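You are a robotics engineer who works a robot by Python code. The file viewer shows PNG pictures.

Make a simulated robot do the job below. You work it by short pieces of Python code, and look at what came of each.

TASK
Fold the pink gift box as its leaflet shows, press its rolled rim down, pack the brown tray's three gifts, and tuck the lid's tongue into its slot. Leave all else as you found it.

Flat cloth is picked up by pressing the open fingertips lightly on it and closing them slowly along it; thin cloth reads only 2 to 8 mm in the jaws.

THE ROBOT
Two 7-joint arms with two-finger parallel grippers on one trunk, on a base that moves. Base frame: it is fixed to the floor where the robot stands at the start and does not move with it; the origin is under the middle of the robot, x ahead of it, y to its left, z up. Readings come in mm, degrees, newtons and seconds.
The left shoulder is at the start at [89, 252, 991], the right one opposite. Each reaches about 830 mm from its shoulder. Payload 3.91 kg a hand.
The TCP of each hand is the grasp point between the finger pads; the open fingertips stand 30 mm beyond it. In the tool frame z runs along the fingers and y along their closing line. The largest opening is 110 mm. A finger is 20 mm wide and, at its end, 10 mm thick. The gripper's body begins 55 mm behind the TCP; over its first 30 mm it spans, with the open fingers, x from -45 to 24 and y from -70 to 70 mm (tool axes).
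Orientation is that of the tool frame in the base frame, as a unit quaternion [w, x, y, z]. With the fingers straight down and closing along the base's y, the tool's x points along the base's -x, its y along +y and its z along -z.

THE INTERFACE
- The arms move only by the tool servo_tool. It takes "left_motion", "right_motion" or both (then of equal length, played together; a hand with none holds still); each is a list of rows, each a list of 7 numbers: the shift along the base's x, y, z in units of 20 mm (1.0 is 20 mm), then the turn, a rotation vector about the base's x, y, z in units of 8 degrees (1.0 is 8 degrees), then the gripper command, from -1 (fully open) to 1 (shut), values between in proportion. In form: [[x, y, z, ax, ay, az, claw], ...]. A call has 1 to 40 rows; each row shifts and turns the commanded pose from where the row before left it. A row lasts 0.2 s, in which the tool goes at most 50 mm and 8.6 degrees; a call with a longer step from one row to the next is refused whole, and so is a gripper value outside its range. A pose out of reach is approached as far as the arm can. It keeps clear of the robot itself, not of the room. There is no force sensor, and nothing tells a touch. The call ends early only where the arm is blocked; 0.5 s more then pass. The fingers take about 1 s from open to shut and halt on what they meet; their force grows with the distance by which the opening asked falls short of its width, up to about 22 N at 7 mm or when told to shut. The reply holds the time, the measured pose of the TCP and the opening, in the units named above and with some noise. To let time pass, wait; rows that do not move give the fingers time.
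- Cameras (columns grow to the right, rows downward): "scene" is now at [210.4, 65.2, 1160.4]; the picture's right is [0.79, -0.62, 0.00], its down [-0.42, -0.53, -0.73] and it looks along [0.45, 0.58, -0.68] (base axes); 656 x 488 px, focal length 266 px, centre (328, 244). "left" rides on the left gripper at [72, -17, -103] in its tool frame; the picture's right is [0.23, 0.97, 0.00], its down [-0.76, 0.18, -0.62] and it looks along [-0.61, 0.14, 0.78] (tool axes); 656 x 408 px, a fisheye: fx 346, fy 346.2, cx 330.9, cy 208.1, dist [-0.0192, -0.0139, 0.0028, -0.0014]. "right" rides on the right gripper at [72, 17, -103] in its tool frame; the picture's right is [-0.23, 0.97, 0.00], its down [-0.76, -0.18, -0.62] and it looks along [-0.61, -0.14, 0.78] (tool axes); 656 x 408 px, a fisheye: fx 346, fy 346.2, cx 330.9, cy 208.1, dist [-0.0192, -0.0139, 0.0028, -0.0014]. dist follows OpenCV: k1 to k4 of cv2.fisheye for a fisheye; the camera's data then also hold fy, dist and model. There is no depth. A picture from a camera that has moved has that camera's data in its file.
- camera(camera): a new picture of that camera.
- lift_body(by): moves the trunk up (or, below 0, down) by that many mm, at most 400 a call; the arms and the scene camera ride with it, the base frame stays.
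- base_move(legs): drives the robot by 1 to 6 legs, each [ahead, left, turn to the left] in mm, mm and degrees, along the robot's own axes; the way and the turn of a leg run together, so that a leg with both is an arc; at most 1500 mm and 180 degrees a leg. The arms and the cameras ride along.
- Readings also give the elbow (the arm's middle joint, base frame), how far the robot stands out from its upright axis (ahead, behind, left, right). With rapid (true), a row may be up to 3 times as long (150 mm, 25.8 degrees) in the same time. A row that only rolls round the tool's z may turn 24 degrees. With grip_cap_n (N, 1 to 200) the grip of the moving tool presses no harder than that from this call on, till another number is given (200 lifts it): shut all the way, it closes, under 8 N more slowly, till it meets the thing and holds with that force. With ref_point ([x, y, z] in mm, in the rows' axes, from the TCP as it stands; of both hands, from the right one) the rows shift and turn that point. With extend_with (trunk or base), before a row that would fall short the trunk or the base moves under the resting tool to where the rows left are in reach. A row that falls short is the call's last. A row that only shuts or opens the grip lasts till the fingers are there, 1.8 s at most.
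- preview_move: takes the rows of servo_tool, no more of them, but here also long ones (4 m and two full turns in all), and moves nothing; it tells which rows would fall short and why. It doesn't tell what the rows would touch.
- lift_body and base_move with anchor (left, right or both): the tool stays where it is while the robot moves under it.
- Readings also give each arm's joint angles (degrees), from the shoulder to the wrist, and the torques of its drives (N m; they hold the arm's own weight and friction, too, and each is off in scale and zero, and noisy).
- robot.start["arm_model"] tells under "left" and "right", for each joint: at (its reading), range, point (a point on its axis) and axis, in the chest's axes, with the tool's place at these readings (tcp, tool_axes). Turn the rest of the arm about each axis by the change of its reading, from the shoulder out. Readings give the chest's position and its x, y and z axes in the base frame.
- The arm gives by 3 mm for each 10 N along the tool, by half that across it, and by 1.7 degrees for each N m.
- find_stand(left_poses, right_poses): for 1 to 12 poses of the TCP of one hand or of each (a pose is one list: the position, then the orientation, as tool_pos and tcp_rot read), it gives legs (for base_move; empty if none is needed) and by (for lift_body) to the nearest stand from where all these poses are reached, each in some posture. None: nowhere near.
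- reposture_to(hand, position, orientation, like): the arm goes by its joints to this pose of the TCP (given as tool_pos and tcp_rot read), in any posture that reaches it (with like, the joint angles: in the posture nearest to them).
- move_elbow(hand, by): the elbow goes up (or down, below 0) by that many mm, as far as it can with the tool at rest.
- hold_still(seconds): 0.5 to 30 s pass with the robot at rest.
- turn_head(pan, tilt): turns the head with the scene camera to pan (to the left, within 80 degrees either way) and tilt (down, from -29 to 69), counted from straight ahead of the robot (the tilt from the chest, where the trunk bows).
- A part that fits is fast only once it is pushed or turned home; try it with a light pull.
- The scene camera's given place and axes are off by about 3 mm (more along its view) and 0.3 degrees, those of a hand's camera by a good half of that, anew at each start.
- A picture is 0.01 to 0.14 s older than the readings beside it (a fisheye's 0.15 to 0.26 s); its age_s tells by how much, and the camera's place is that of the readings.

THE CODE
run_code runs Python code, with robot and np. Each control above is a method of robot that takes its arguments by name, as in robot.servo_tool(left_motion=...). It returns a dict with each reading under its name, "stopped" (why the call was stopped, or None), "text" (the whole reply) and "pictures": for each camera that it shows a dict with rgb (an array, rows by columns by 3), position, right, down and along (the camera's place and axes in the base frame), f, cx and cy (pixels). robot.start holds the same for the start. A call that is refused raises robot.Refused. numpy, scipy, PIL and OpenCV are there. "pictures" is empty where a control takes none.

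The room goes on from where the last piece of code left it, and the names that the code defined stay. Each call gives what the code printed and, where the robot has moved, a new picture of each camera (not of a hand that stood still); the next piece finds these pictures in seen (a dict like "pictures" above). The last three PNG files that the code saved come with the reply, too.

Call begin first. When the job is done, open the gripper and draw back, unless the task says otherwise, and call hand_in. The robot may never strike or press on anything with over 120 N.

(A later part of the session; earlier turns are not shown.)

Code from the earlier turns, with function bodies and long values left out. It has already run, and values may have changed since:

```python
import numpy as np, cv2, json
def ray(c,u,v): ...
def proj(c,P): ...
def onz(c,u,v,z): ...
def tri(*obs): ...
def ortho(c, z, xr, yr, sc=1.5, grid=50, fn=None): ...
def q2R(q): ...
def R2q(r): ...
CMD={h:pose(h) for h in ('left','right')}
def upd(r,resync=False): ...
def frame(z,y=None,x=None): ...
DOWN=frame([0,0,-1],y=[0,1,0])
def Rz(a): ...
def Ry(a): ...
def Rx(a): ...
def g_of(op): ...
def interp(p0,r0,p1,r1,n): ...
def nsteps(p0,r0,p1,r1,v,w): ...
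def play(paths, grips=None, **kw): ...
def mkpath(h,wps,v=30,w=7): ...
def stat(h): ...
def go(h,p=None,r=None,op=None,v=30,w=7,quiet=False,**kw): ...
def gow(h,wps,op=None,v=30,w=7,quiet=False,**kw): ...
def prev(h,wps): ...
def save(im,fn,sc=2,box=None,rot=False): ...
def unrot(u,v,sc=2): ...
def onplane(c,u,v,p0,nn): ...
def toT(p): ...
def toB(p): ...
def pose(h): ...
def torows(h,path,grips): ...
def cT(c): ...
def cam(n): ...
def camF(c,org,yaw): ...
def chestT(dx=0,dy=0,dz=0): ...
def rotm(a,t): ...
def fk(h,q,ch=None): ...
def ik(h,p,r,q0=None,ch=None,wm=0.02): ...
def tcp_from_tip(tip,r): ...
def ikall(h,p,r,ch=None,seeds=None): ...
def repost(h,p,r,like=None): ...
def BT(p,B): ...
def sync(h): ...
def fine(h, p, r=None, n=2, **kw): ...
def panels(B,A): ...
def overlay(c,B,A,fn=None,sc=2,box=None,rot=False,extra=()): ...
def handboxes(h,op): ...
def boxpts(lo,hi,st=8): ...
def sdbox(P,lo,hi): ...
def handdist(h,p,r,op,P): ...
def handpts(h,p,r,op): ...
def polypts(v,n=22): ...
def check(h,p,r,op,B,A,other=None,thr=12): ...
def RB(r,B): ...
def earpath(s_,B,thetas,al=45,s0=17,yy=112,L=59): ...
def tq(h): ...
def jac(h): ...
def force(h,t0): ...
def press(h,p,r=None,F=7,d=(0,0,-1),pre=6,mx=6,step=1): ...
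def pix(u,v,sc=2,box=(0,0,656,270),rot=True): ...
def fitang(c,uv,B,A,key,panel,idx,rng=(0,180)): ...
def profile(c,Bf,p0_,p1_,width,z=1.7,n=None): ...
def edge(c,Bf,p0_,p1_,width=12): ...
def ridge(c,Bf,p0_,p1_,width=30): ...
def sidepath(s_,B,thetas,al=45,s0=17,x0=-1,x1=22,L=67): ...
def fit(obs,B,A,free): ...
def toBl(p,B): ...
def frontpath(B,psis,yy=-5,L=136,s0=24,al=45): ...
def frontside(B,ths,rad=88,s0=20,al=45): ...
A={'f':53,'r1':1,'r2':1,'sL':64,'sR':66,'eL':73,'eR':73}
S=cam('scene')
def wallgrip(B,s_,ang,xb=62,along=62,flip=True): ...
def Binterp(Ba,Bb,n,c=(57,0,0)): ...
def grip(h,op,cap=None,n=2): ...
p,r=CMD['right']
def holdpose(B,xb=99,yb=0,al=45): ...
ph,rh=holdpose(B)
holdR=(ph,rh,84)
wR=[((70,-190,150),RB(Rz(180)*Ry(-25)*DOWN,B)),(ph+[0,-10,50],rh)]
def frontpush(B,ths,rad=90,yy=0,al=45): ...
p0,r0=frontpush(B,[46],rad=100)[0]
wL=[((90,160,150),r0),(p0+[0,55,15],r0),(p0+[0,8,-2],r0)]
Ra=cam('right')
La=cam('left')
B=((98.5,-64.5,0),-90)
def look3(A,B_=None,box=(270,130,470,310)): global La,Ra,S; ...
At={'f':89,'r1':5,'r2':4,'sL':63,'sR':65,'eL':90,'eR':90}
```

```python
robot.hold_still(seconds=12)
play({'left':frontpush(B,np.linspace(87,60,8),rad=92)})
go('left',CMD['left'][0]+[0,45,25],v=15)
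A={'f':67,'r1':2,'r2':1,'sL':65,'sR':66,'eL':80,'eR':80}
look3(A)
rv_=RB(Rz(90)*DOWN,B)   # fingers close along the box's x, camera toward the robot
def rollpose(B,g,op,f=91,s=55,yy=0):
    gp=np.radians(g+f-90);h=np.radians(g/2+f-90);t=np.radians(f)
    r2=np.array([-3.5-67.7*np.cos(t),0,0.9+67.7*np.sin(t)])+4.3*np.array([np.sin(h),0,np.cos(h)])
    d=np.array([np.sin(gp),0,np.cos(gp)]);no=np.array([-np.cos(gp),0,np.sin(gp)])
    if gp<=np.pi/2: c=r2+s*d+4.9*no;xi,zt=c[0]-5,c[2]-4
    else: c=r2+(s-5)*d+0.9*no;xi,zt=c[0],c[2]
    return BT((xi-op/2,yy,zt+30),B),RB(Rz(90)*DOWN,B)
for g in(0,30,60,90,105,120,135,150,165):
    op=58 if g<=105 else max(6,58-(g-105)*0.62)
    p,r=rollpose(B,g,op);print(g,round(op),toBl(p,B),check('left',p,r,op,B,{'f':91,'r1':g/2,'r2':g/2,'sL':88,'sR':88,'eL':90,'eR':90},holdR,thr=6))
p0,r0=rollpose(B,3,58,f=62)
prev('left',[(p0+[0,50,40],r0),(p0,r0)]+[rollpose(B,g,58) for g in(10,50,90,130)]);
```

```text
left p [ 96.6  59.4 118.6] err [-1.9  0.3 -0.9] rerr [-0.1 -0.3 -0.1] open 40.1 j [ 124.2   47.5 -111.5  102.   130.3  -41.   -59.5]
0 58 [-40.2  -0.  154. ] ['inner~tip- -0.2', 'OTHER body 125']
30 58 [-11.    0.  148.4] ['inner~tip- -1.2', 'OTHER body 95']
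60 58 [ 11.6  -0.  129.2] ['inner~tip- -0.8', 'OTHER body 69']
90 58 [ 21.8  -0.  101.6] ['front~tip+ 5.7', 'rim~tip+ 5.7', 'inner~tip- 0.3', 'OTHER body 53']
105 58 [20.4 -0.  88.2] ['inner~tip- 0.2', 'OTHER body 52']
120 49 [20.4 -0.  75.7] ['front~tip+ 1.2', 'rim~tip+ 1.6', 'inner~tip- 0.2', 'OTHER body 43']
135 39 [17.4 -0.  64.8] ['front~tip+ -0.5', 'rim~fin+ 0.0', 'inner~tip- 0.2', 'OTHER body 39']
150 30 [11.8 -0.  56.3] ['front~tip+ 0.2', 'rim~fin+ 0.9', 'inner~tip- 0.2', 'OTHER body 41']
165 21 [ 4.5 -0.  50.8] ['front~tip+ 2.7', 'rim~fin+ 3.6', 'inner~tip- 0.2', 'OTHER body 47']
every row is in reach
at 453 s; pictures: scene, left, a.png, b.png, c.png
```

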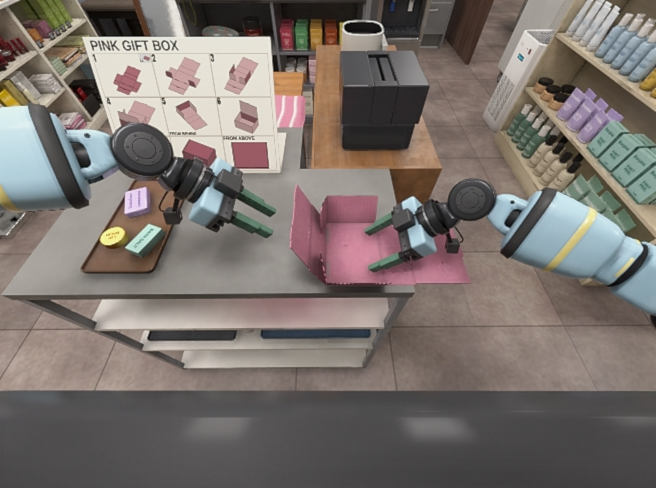

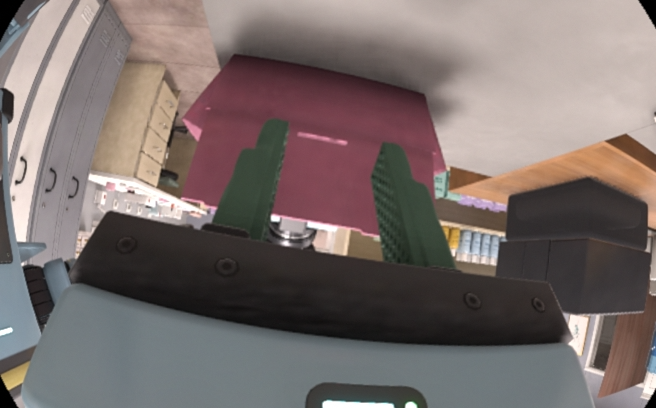

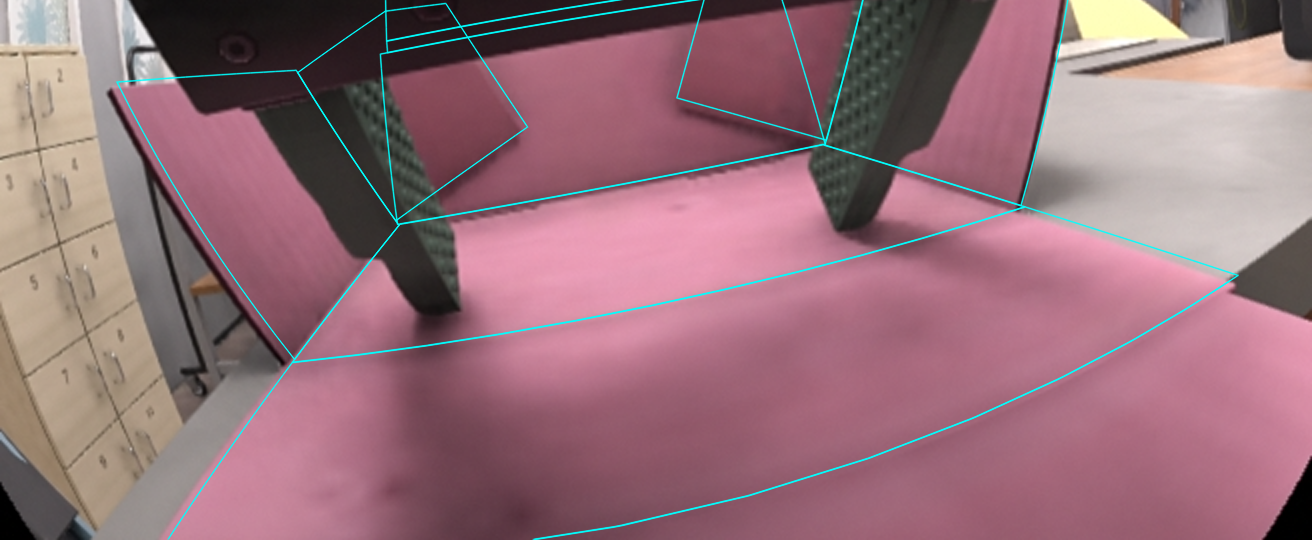

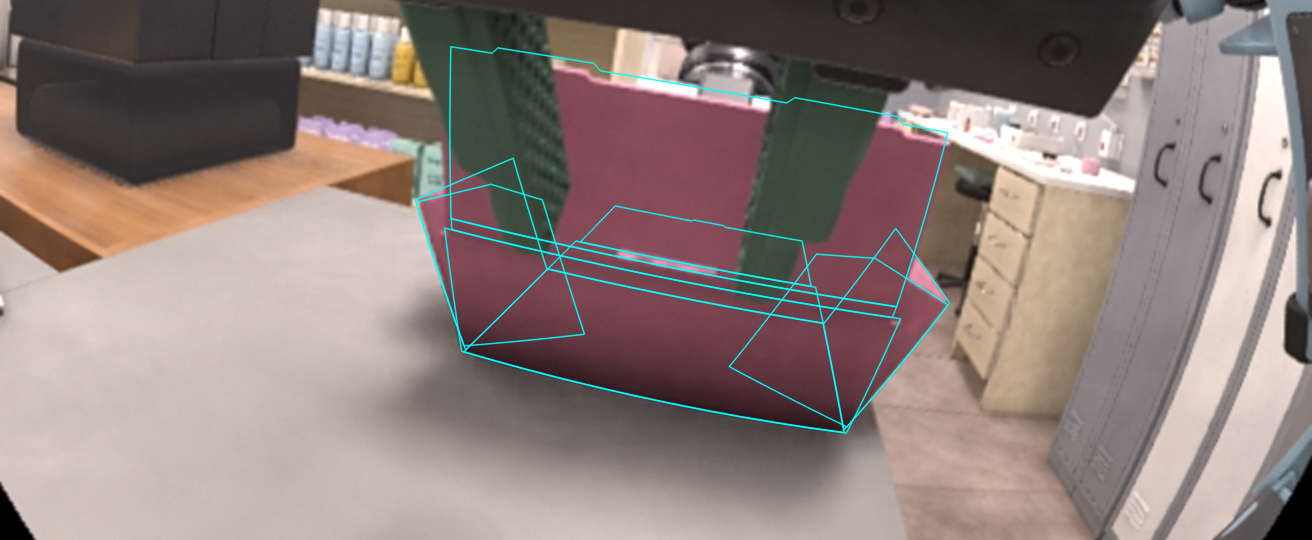

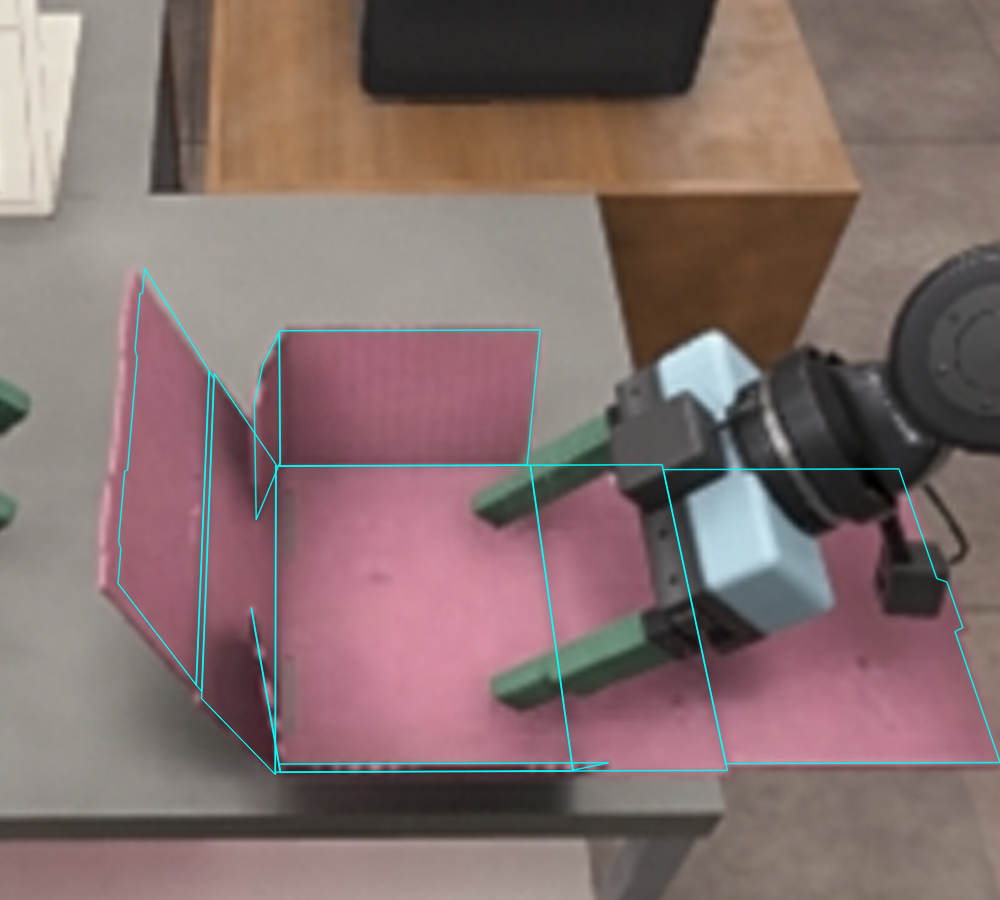

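```python
A['f']=66
def fingerat(B,xi,zt,op,yy=0): return BT((xi-op/2,yy,zt+30),B),RB(Rz(90)*DOWN,B)
w0=fingerat(B,-95,113,58)
gow('left',[(w0[0]+[0,40,35],Rz(-45)*Ry(-20)*DOWN),(w0[0]+[0,10,15],w0[1]),w0],op=58,v=20)
wps=[fingerat(B,-72,113,58),fingerat(B,-50,119,58),fingerat(B,-30,122,58),fingerat(B,-11,123,58)]+[rollpose(B,g,58) for g in(15,30,45)]
gow('left',wps,v=6)
look3({'f':92,'r1':22,'r2':22,'sL':68,'sR':68,'eL':95,'eR':95})
```

```text
left p [ 97.2  58.7 142.3] err [-1.3 -0.8 -0.7] rerr [ 0.3 -0.2  0.1] open 57.7 j [ 143.5   24.3 -123.4   98.9  111.3  -66.5   63.4]
left p [ 96.3 -65.8 139.9] err [-2.2  0.2 -0.4] rerr [ 0.3 -0.2 -0. ] open 58.1 j [ 139.7    6.2 -118.2   85.8  115.1  -68.    69.4]
at 463 s; pictures: scene, left, a.png, b.png, c.png
```

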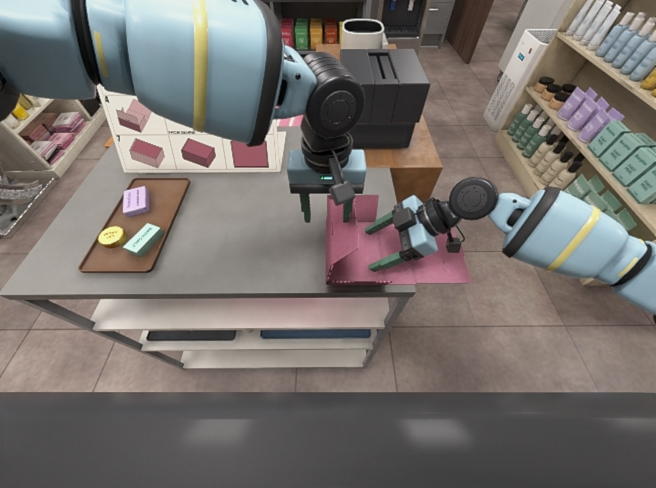

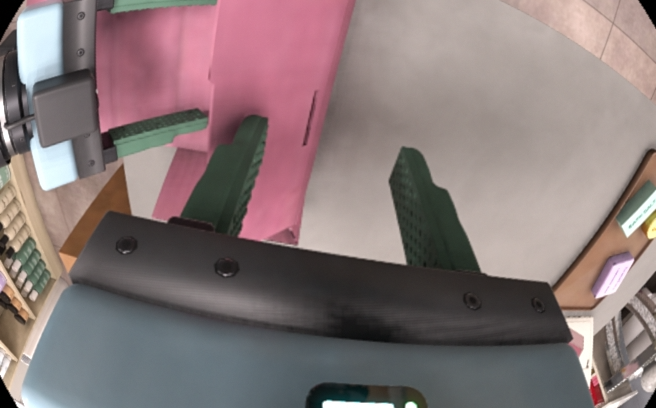

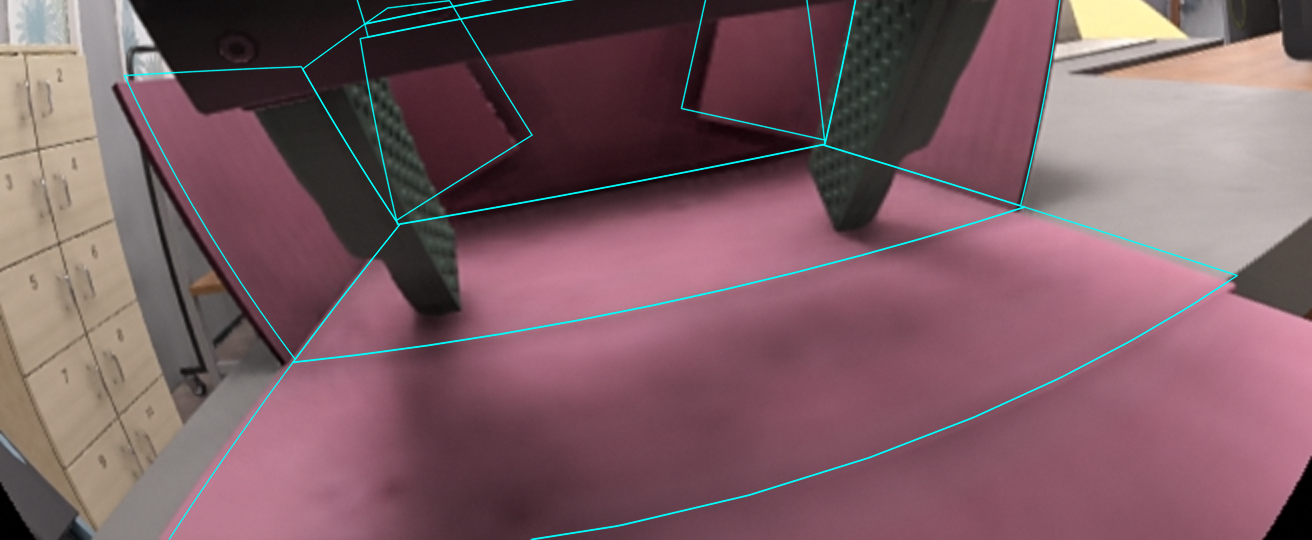

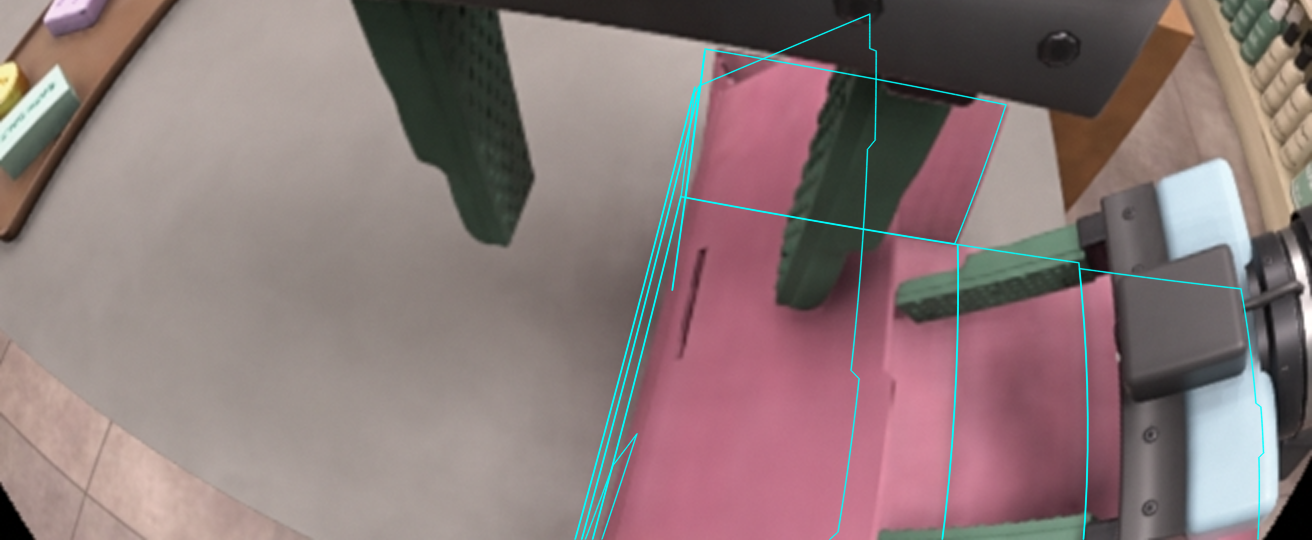

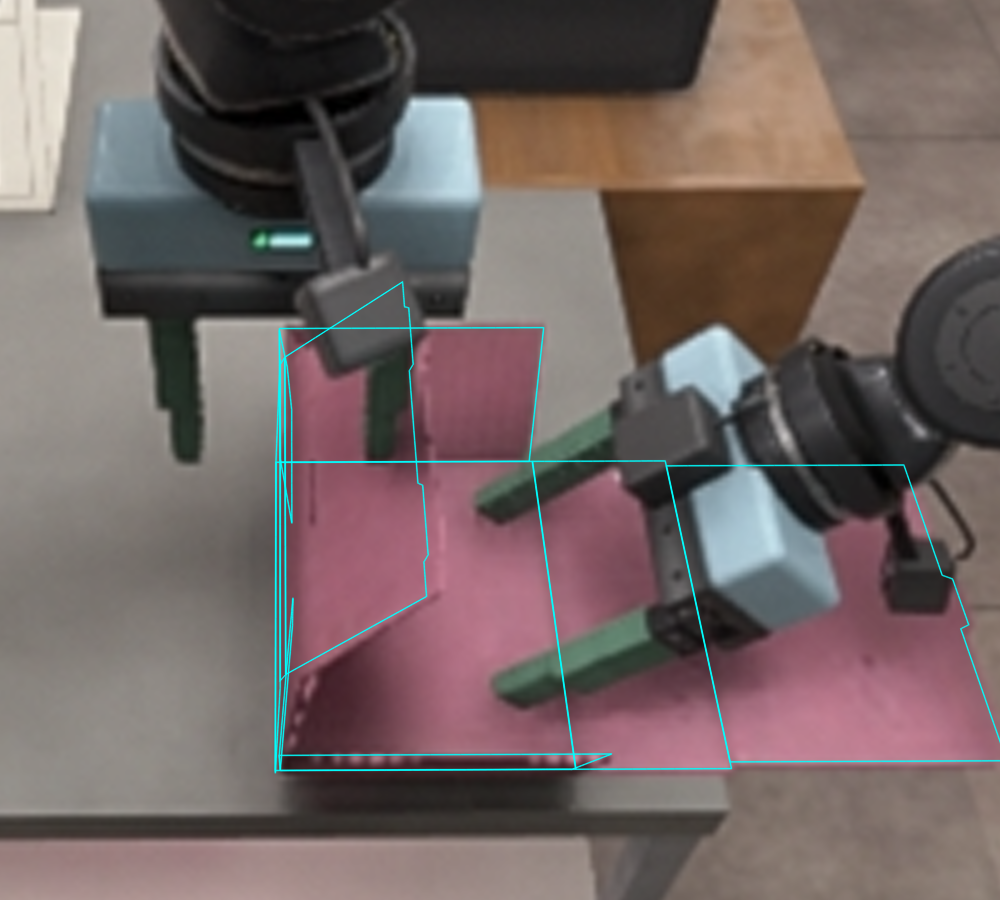

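```python
gow('left',[rollpose(B,g,58,f=f_) for g,f_ in((55,90.5),(65,90),(75,89.5),(85,89),(90,89))],v=4)
look3({'f':90,'r1':45,'r2':45,'sL':78,'sR':78,'eL':100,'eR':100})
```

```text
left p [ 96.  -83.4 111.9] err [-2.5  0.3  8.4] rerr [-1.  -0.5 -0. ] open 57.5 j [ 135.8    3.3 -119.2   83.3  113.1  -64.9   70.5]
at 467 s; pictures: scene, left, a.png, b.png, c.png
```

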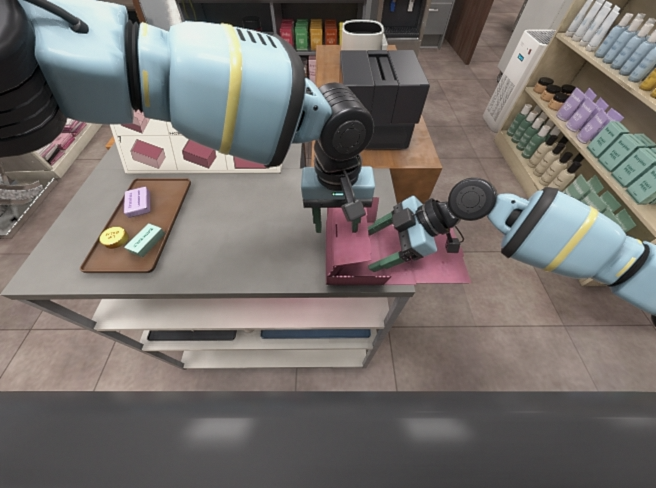

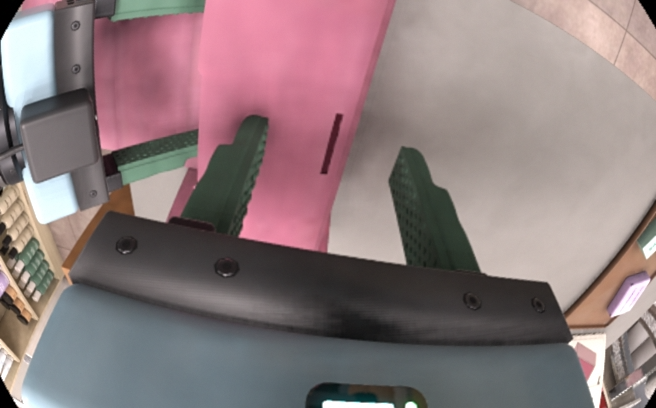

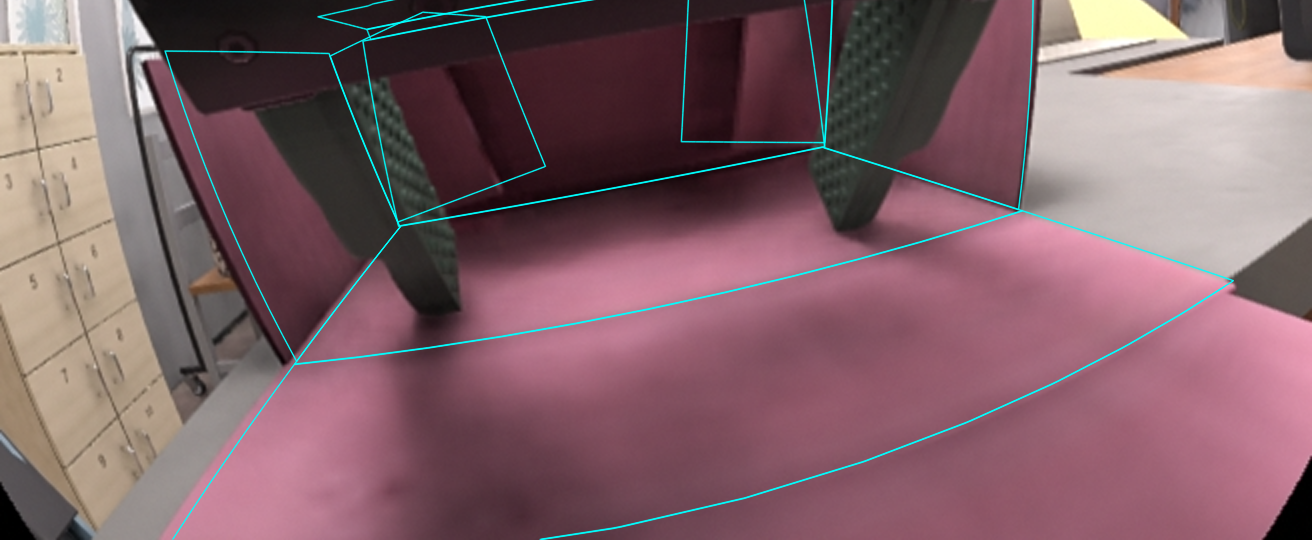

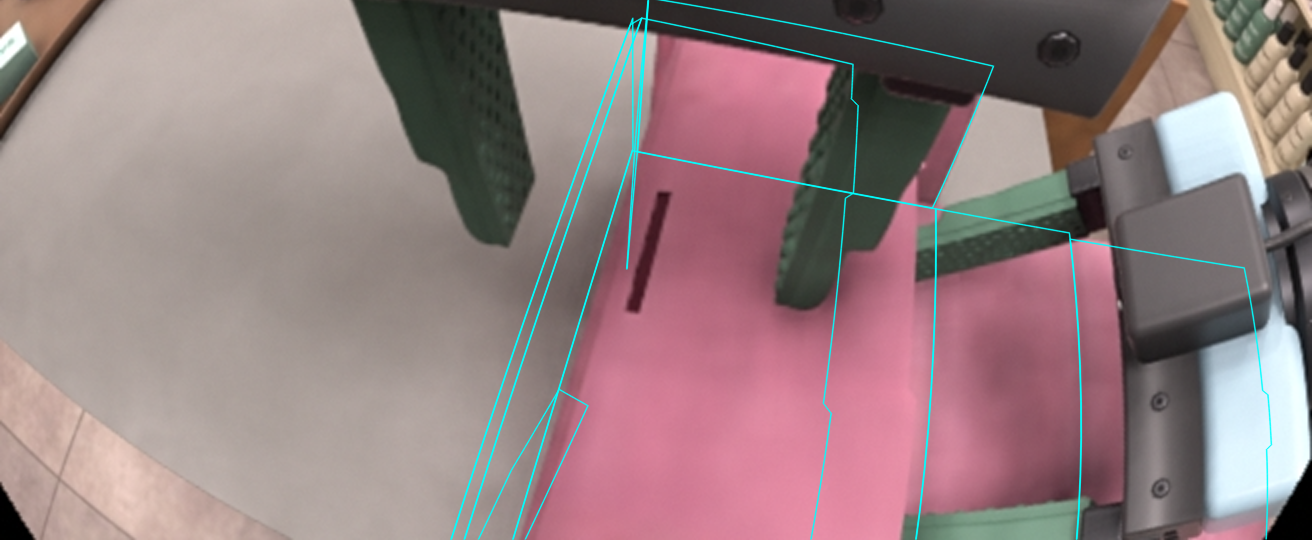

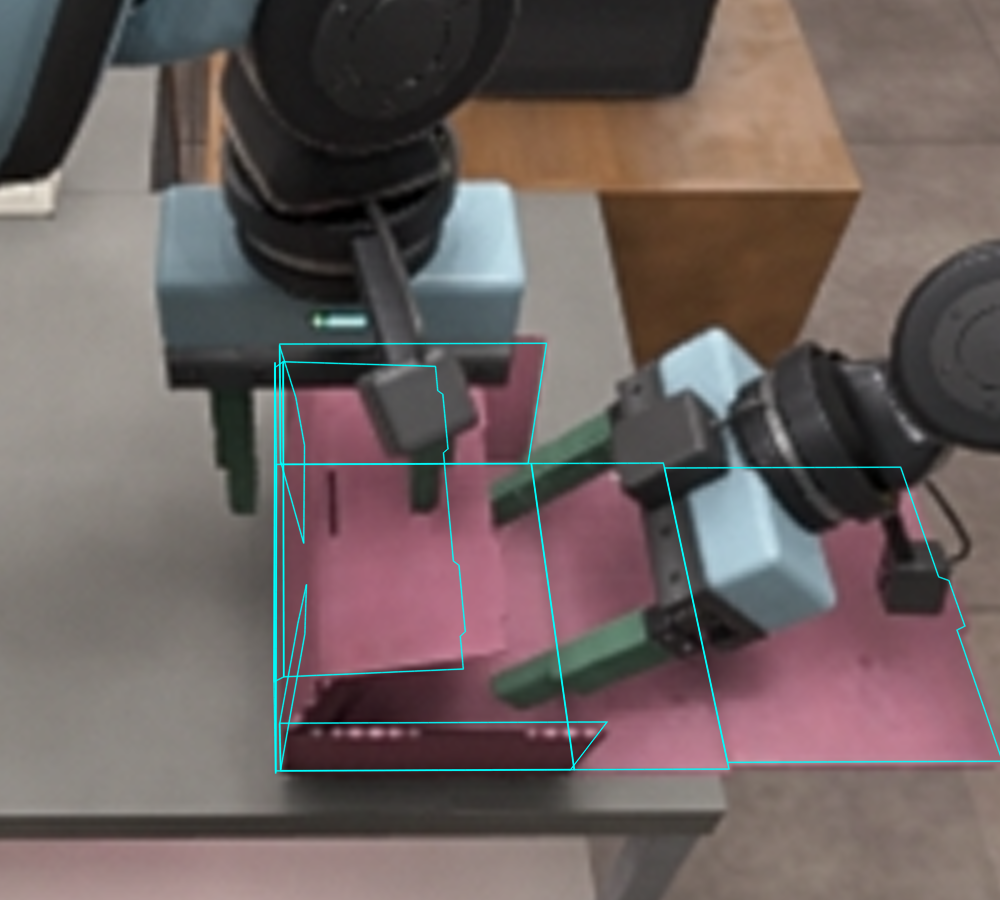

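```python
gow('left',[rollpose(B,70,58,f=90),rollpose(B,40,58,f=88),rollpose(B,10,58,f=80),fingerat(B,-70,135,58),fingerat(B,-80,150,58)],v=14)
look3({'f':78,'r1':15,'r2':15,'sL':68,'sR':68,'eL':100,'eR':100})
print(tq('left'))
```

```text
left p [ 97.   44.1 181. ] err [-1.5 -0.4  1. ] rerr [ 0.2 -0.1  0.1] open 57.9 j [ 146.1   23.3 -120.2   97.5  114.4  -70.5   63.2]
[17.2 -0.4  7.6 -2.7  0.  -0.1  0. ]
at 471 s; pictures: scene, left, a.png, b.png, c.png
```

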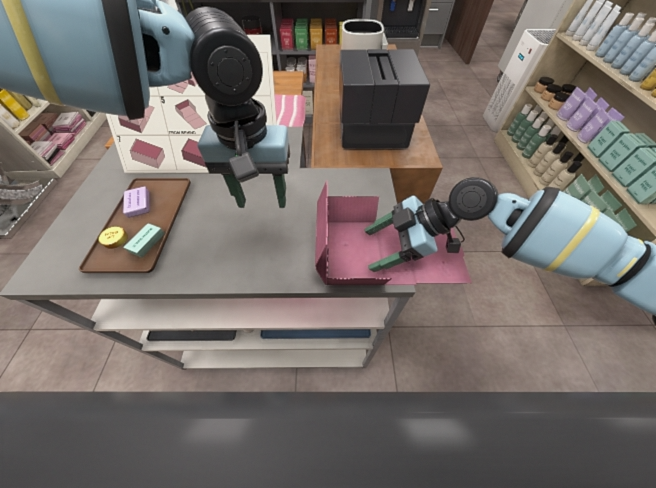

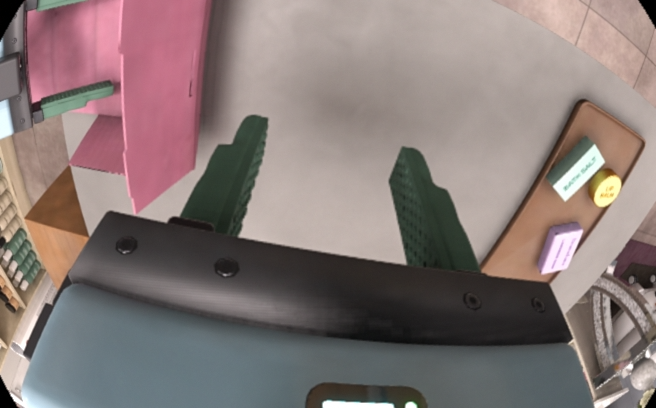

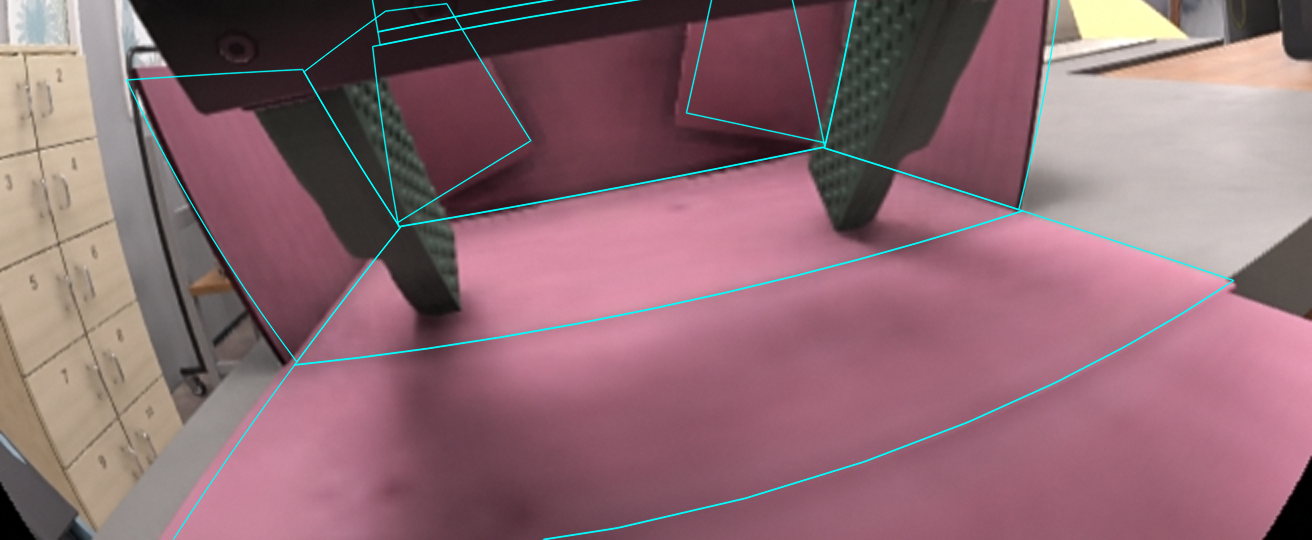

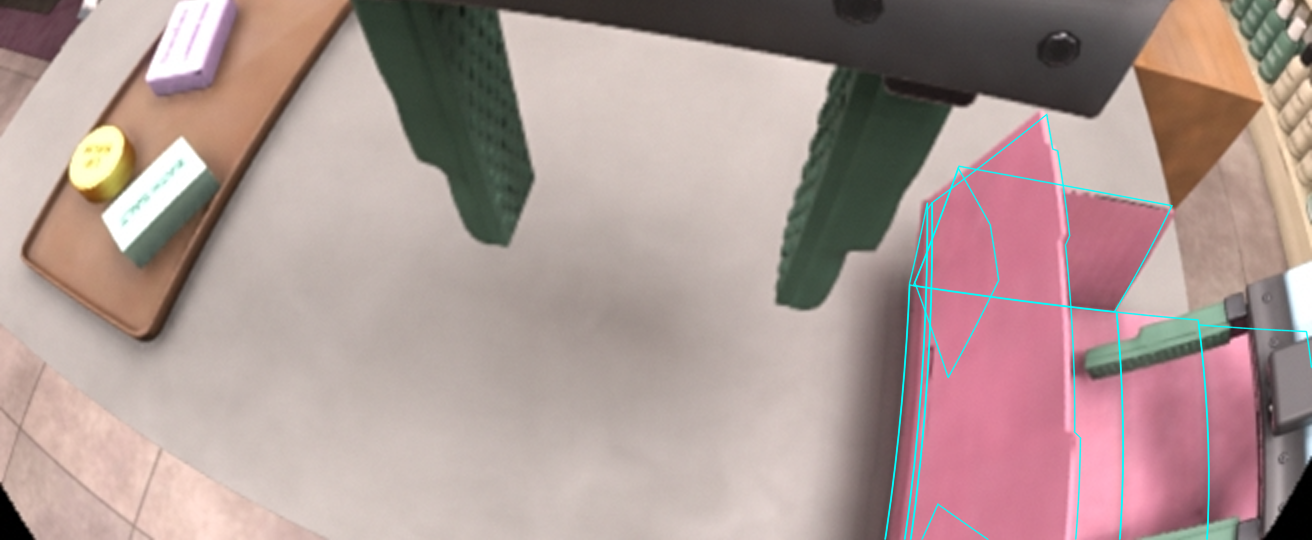

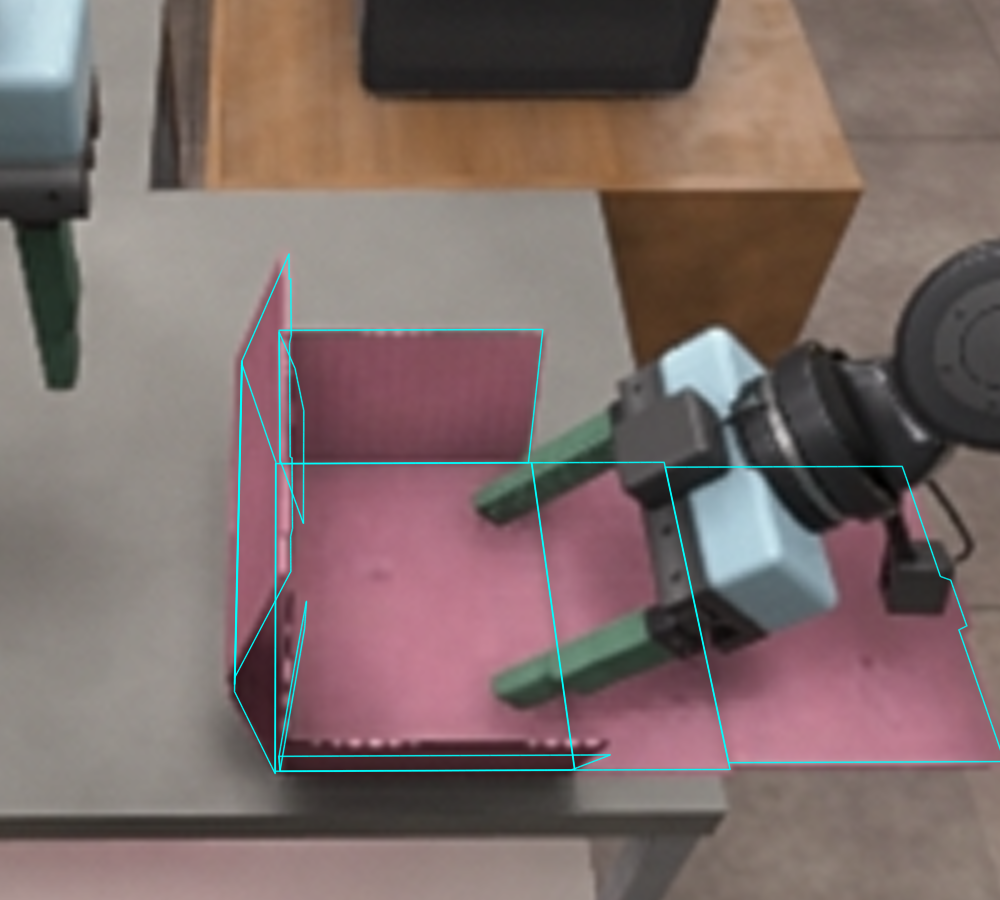

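```python
A={'f':77,'r1':15,'r2':15,'sL':70,'sR':73,'eL':93,'eR':93}
go('right',CMD['right'][0]+[0,0,20],v=5,quiet=True)
go('right',CMD['right'][0]+[-50,-110,110],v=20,op=58)
go('left',(50,90,200),RB(DOWN,B),op=30)
r=upd(robot.base_move(legs=[[50,0,0]]),True);print(r['robot x, y, heading'],toT(r['chest position']))
ph,rh=holdpose(B,xb=99);holdR=(ph,rh,58)
gow('right',[(ph+[0,-40,70],rh)],v=20)
robot.hold_still(seconds=0.5)
overlay(cam('right'),B,A,'a.png',2,(0,0,656,270),rot=True);
press('right',ph,F=12,mx=8)
S=cam('scene');overlay(S,B,A,'c.png',5,(270,150,470,330));
```

```text
right p [  46.3 -287.1  153.2] err [-2.2  1.5  0.2] rerr [-0.  -0.1 -0. ] open 58.0 j [ 91.3  65.3 -64.5 111.6 114.9 -65.2 -53.1]
left p [ 50.1  90.3 198.1] err [ 0.1  0.3 -1.9] rerr [-0.  -0.3 -0.2] open 30.1 j [ 143.3   36.7 -111.3  111.2  107.3  -78.1  -21.1]
[11.3, 197.8, 16.8] [-313.8  -66.2  337.7]
right p [  96.1 -214.7   99.5] err [-2.4  3.  -0.5] rerr [-0.  -0.1 -0. ] open 58.0 j [ 87.2  55.8 -68.8 112.2 103.4 -57.6 -45.8]
press right depth 8.0 force [  1.3  -0.2 -14. ]
right p [  98.3 -177.5   30.1] err [-0.2  0.1  8.1] rerr [ 0.4 -0.1  0. ] open 58.0 j [ 82.2  48.8 -73.5 107.   96.6 -50.7 -46.9]
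at 487 s; pictures: scene, right, left, a.png, c.png
```

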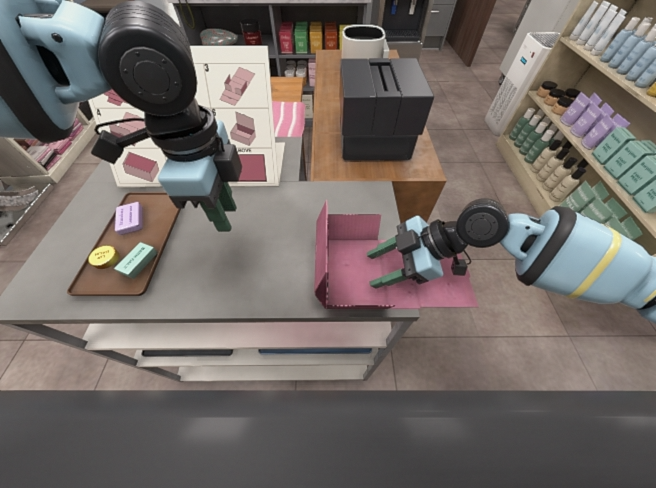

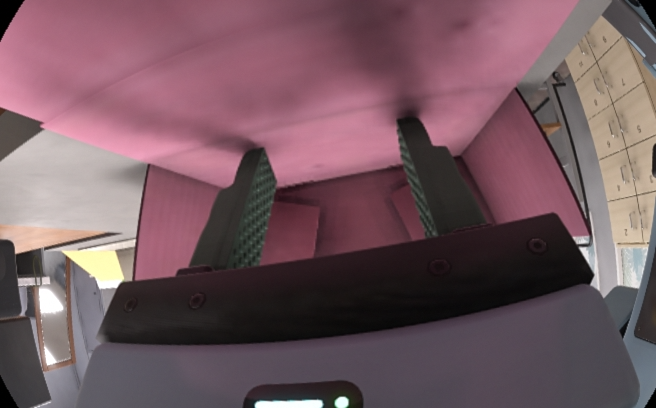

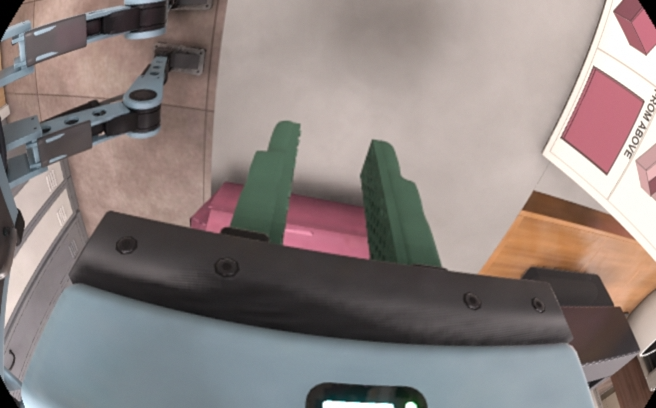

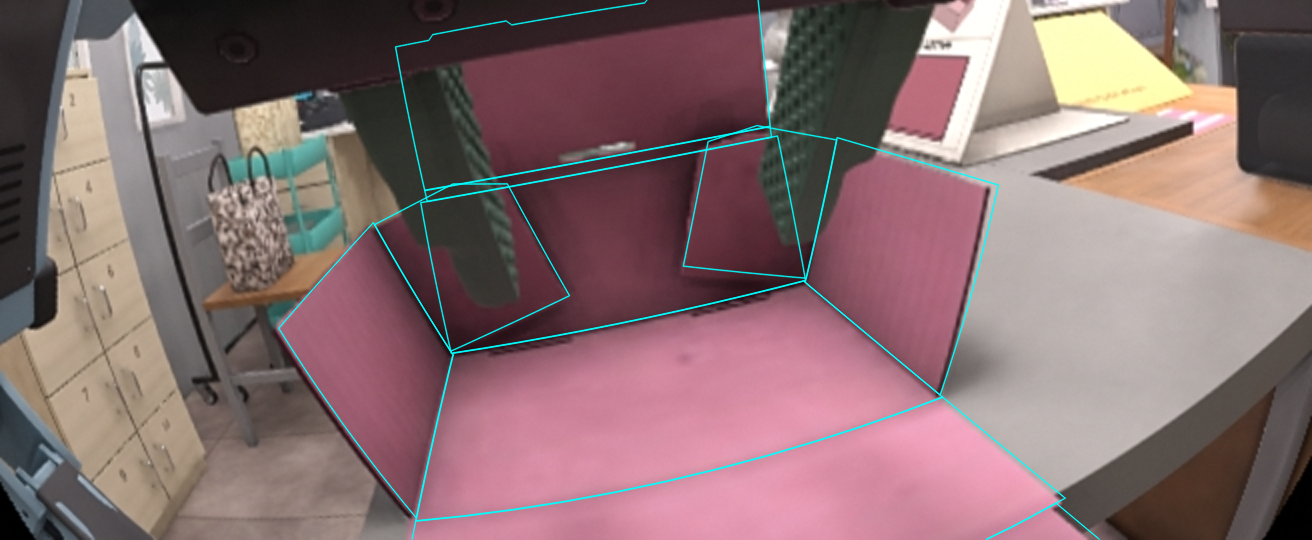

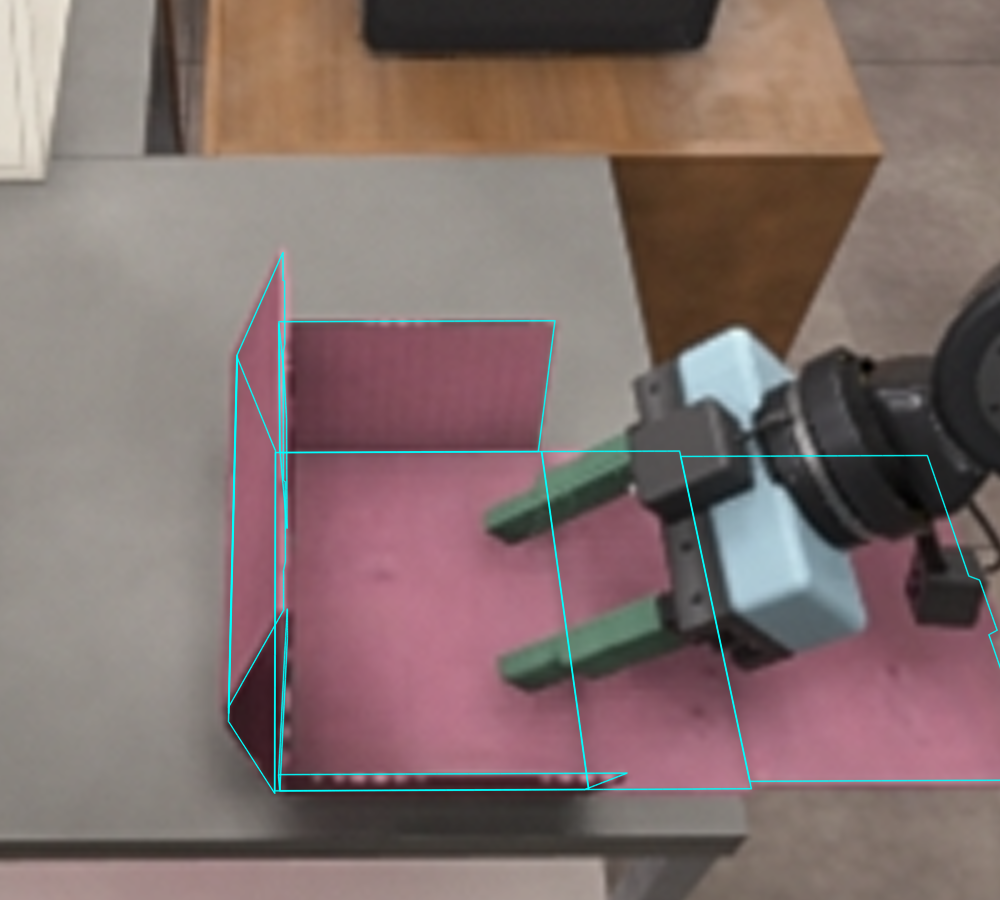

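```python
rl=RB(DOWN,B)
def openfront(B,psis,rad=118):
    return [(BT((-3.5-rad*np.cos(np.radians(t))+10,0,0.9+rad*np.sin(np.radians(t))+0.9+30),B),RB(DOWN,B)) for t in psis]
wL=[(BT((-10,0,200),B),rl),(BT((26,0,195),B),rl),(BT((26,0,148),B),rl)]
for p_,r_ in mkpath('left',wL):
    c_=check('left',p_,r_,30,B,A,holdR)
    if len(c_)>1: print(p_,c_)
print(c_)
prev('left',wL+openfront(B,[90,60,30,3]));
gow('left',wL,v=20)
gow('left',openfront(B,np.linspace(92,30,14)),v=10)
look3({**A,'f':24,'r1':5,'r2':5},box=(230,150,430,330))
```

```text
['OTHER body 86']
every row is in reach
left p [ 96.4 -91.5 149.3] err [-2.1 -1.   1.3] rerr [ 0.  -0.4  0. ] open 30.1 j [ 135.2    6.9 -109.1   93.8  107.   -72.7   -8.4]
left p [98.  31.2 92.3] err [-0.5  0.   1.5] rerr [-0.3 -0.   0. ] open 30.1 j [ 131.9   25.2 -117.1  107.5   97.2  -66.4  -12. ]
at 494 s; pictures: scene, left, a.png, b.png, c.png
```

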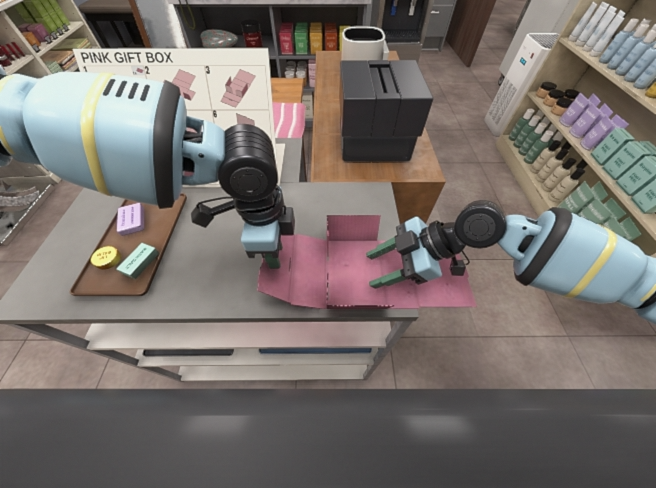

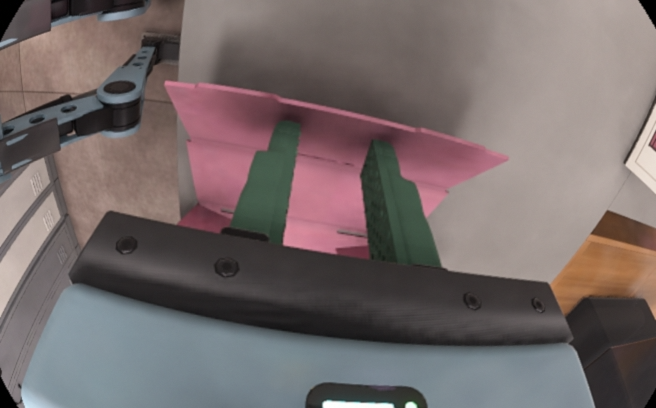

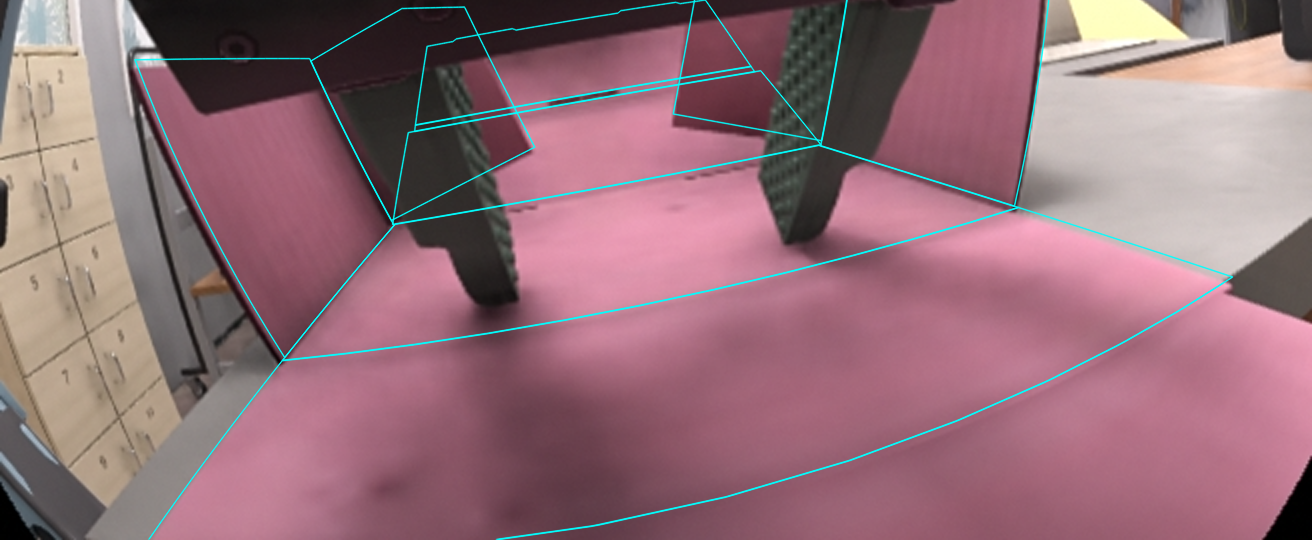

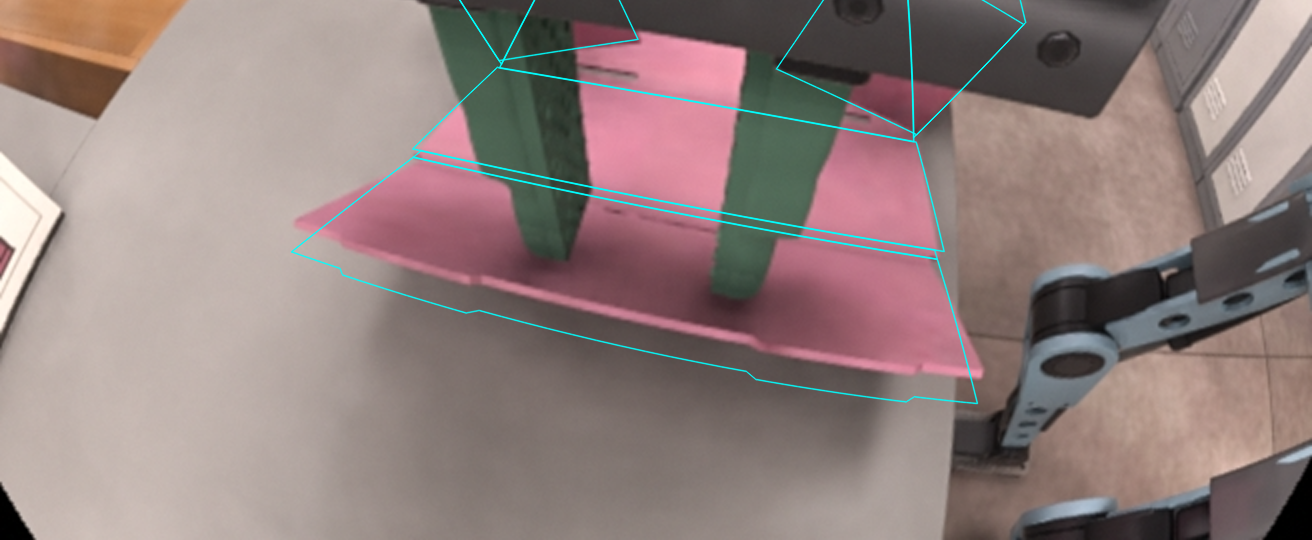

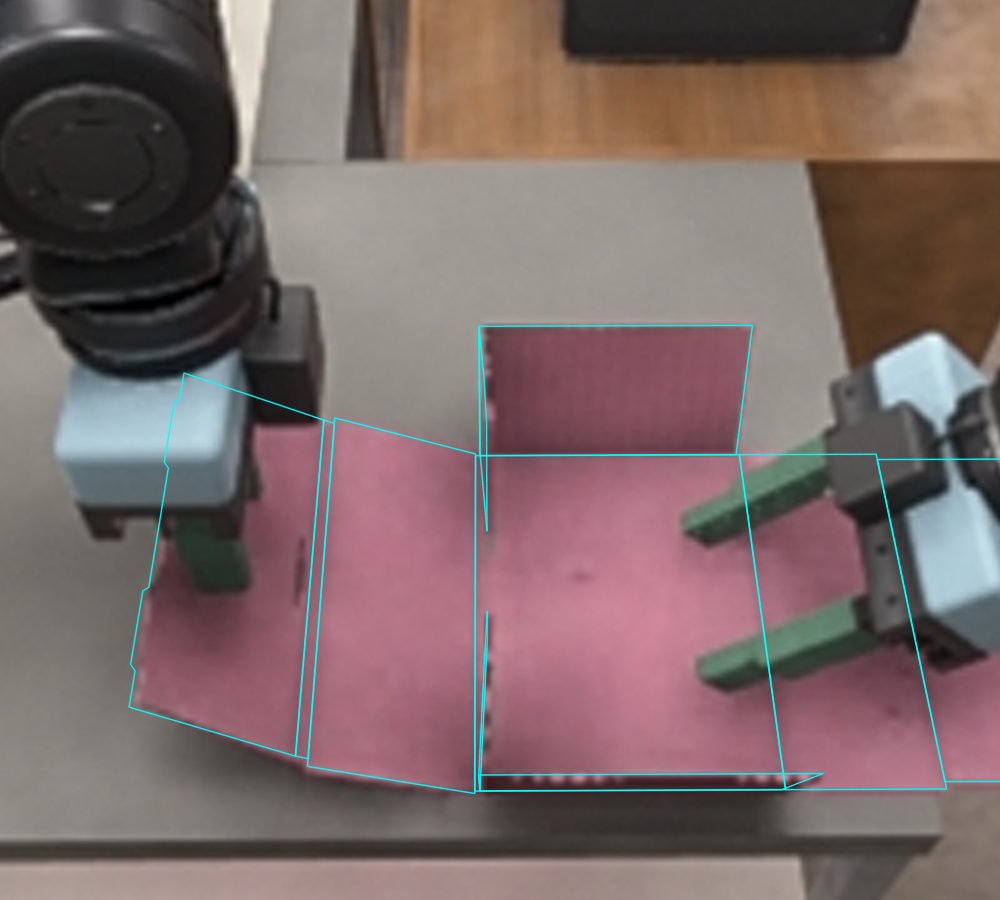

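```python
gow('left',openfront(B,np.linspace(26,5,7)),v=8)
robot.hold_still(seconds=12)
overlay(cam('left'),B,{**A,'f':0,'r1':6,'r2':6},'d.png',2,(0,0,656,270),rot=True);
gow('left',openfront(B,np.linspace(10,50,8)),v=10)
go('left',BT((-45,0,175),B),v=20)
A.update({'f':22,'r1':13,'r2':13})
look3(A,box=(230,150,430,330))
```

```text
left p [95.8 46.3 42.2] err [-2.7 -0.3  0.1] rerr [-0.3 -0.   0. ] open 30.1 j [ 129.6   25.9 -121.1  107.5   93.   -62.1  -11.8]
left p [ 97.1   4.9 123.2] err [-1.4  0.   1. ] rerr [-0.3 -0.   0. ] open 30.1 j [ 135.4   21.8 -113.9  105.9  102.1  -69.4  -11.2]
left p [ 96.3 -20.  176.7] err [-2.2 -0.5  1.7] rerr [-0.2 -0.1  0. ] open 30.1 j [ 139.7   18.9 -109.6  103.   108.3  -74.1  -11.8]
at 513 s; pictures: scene, left, a.png, b.png, c.png
```

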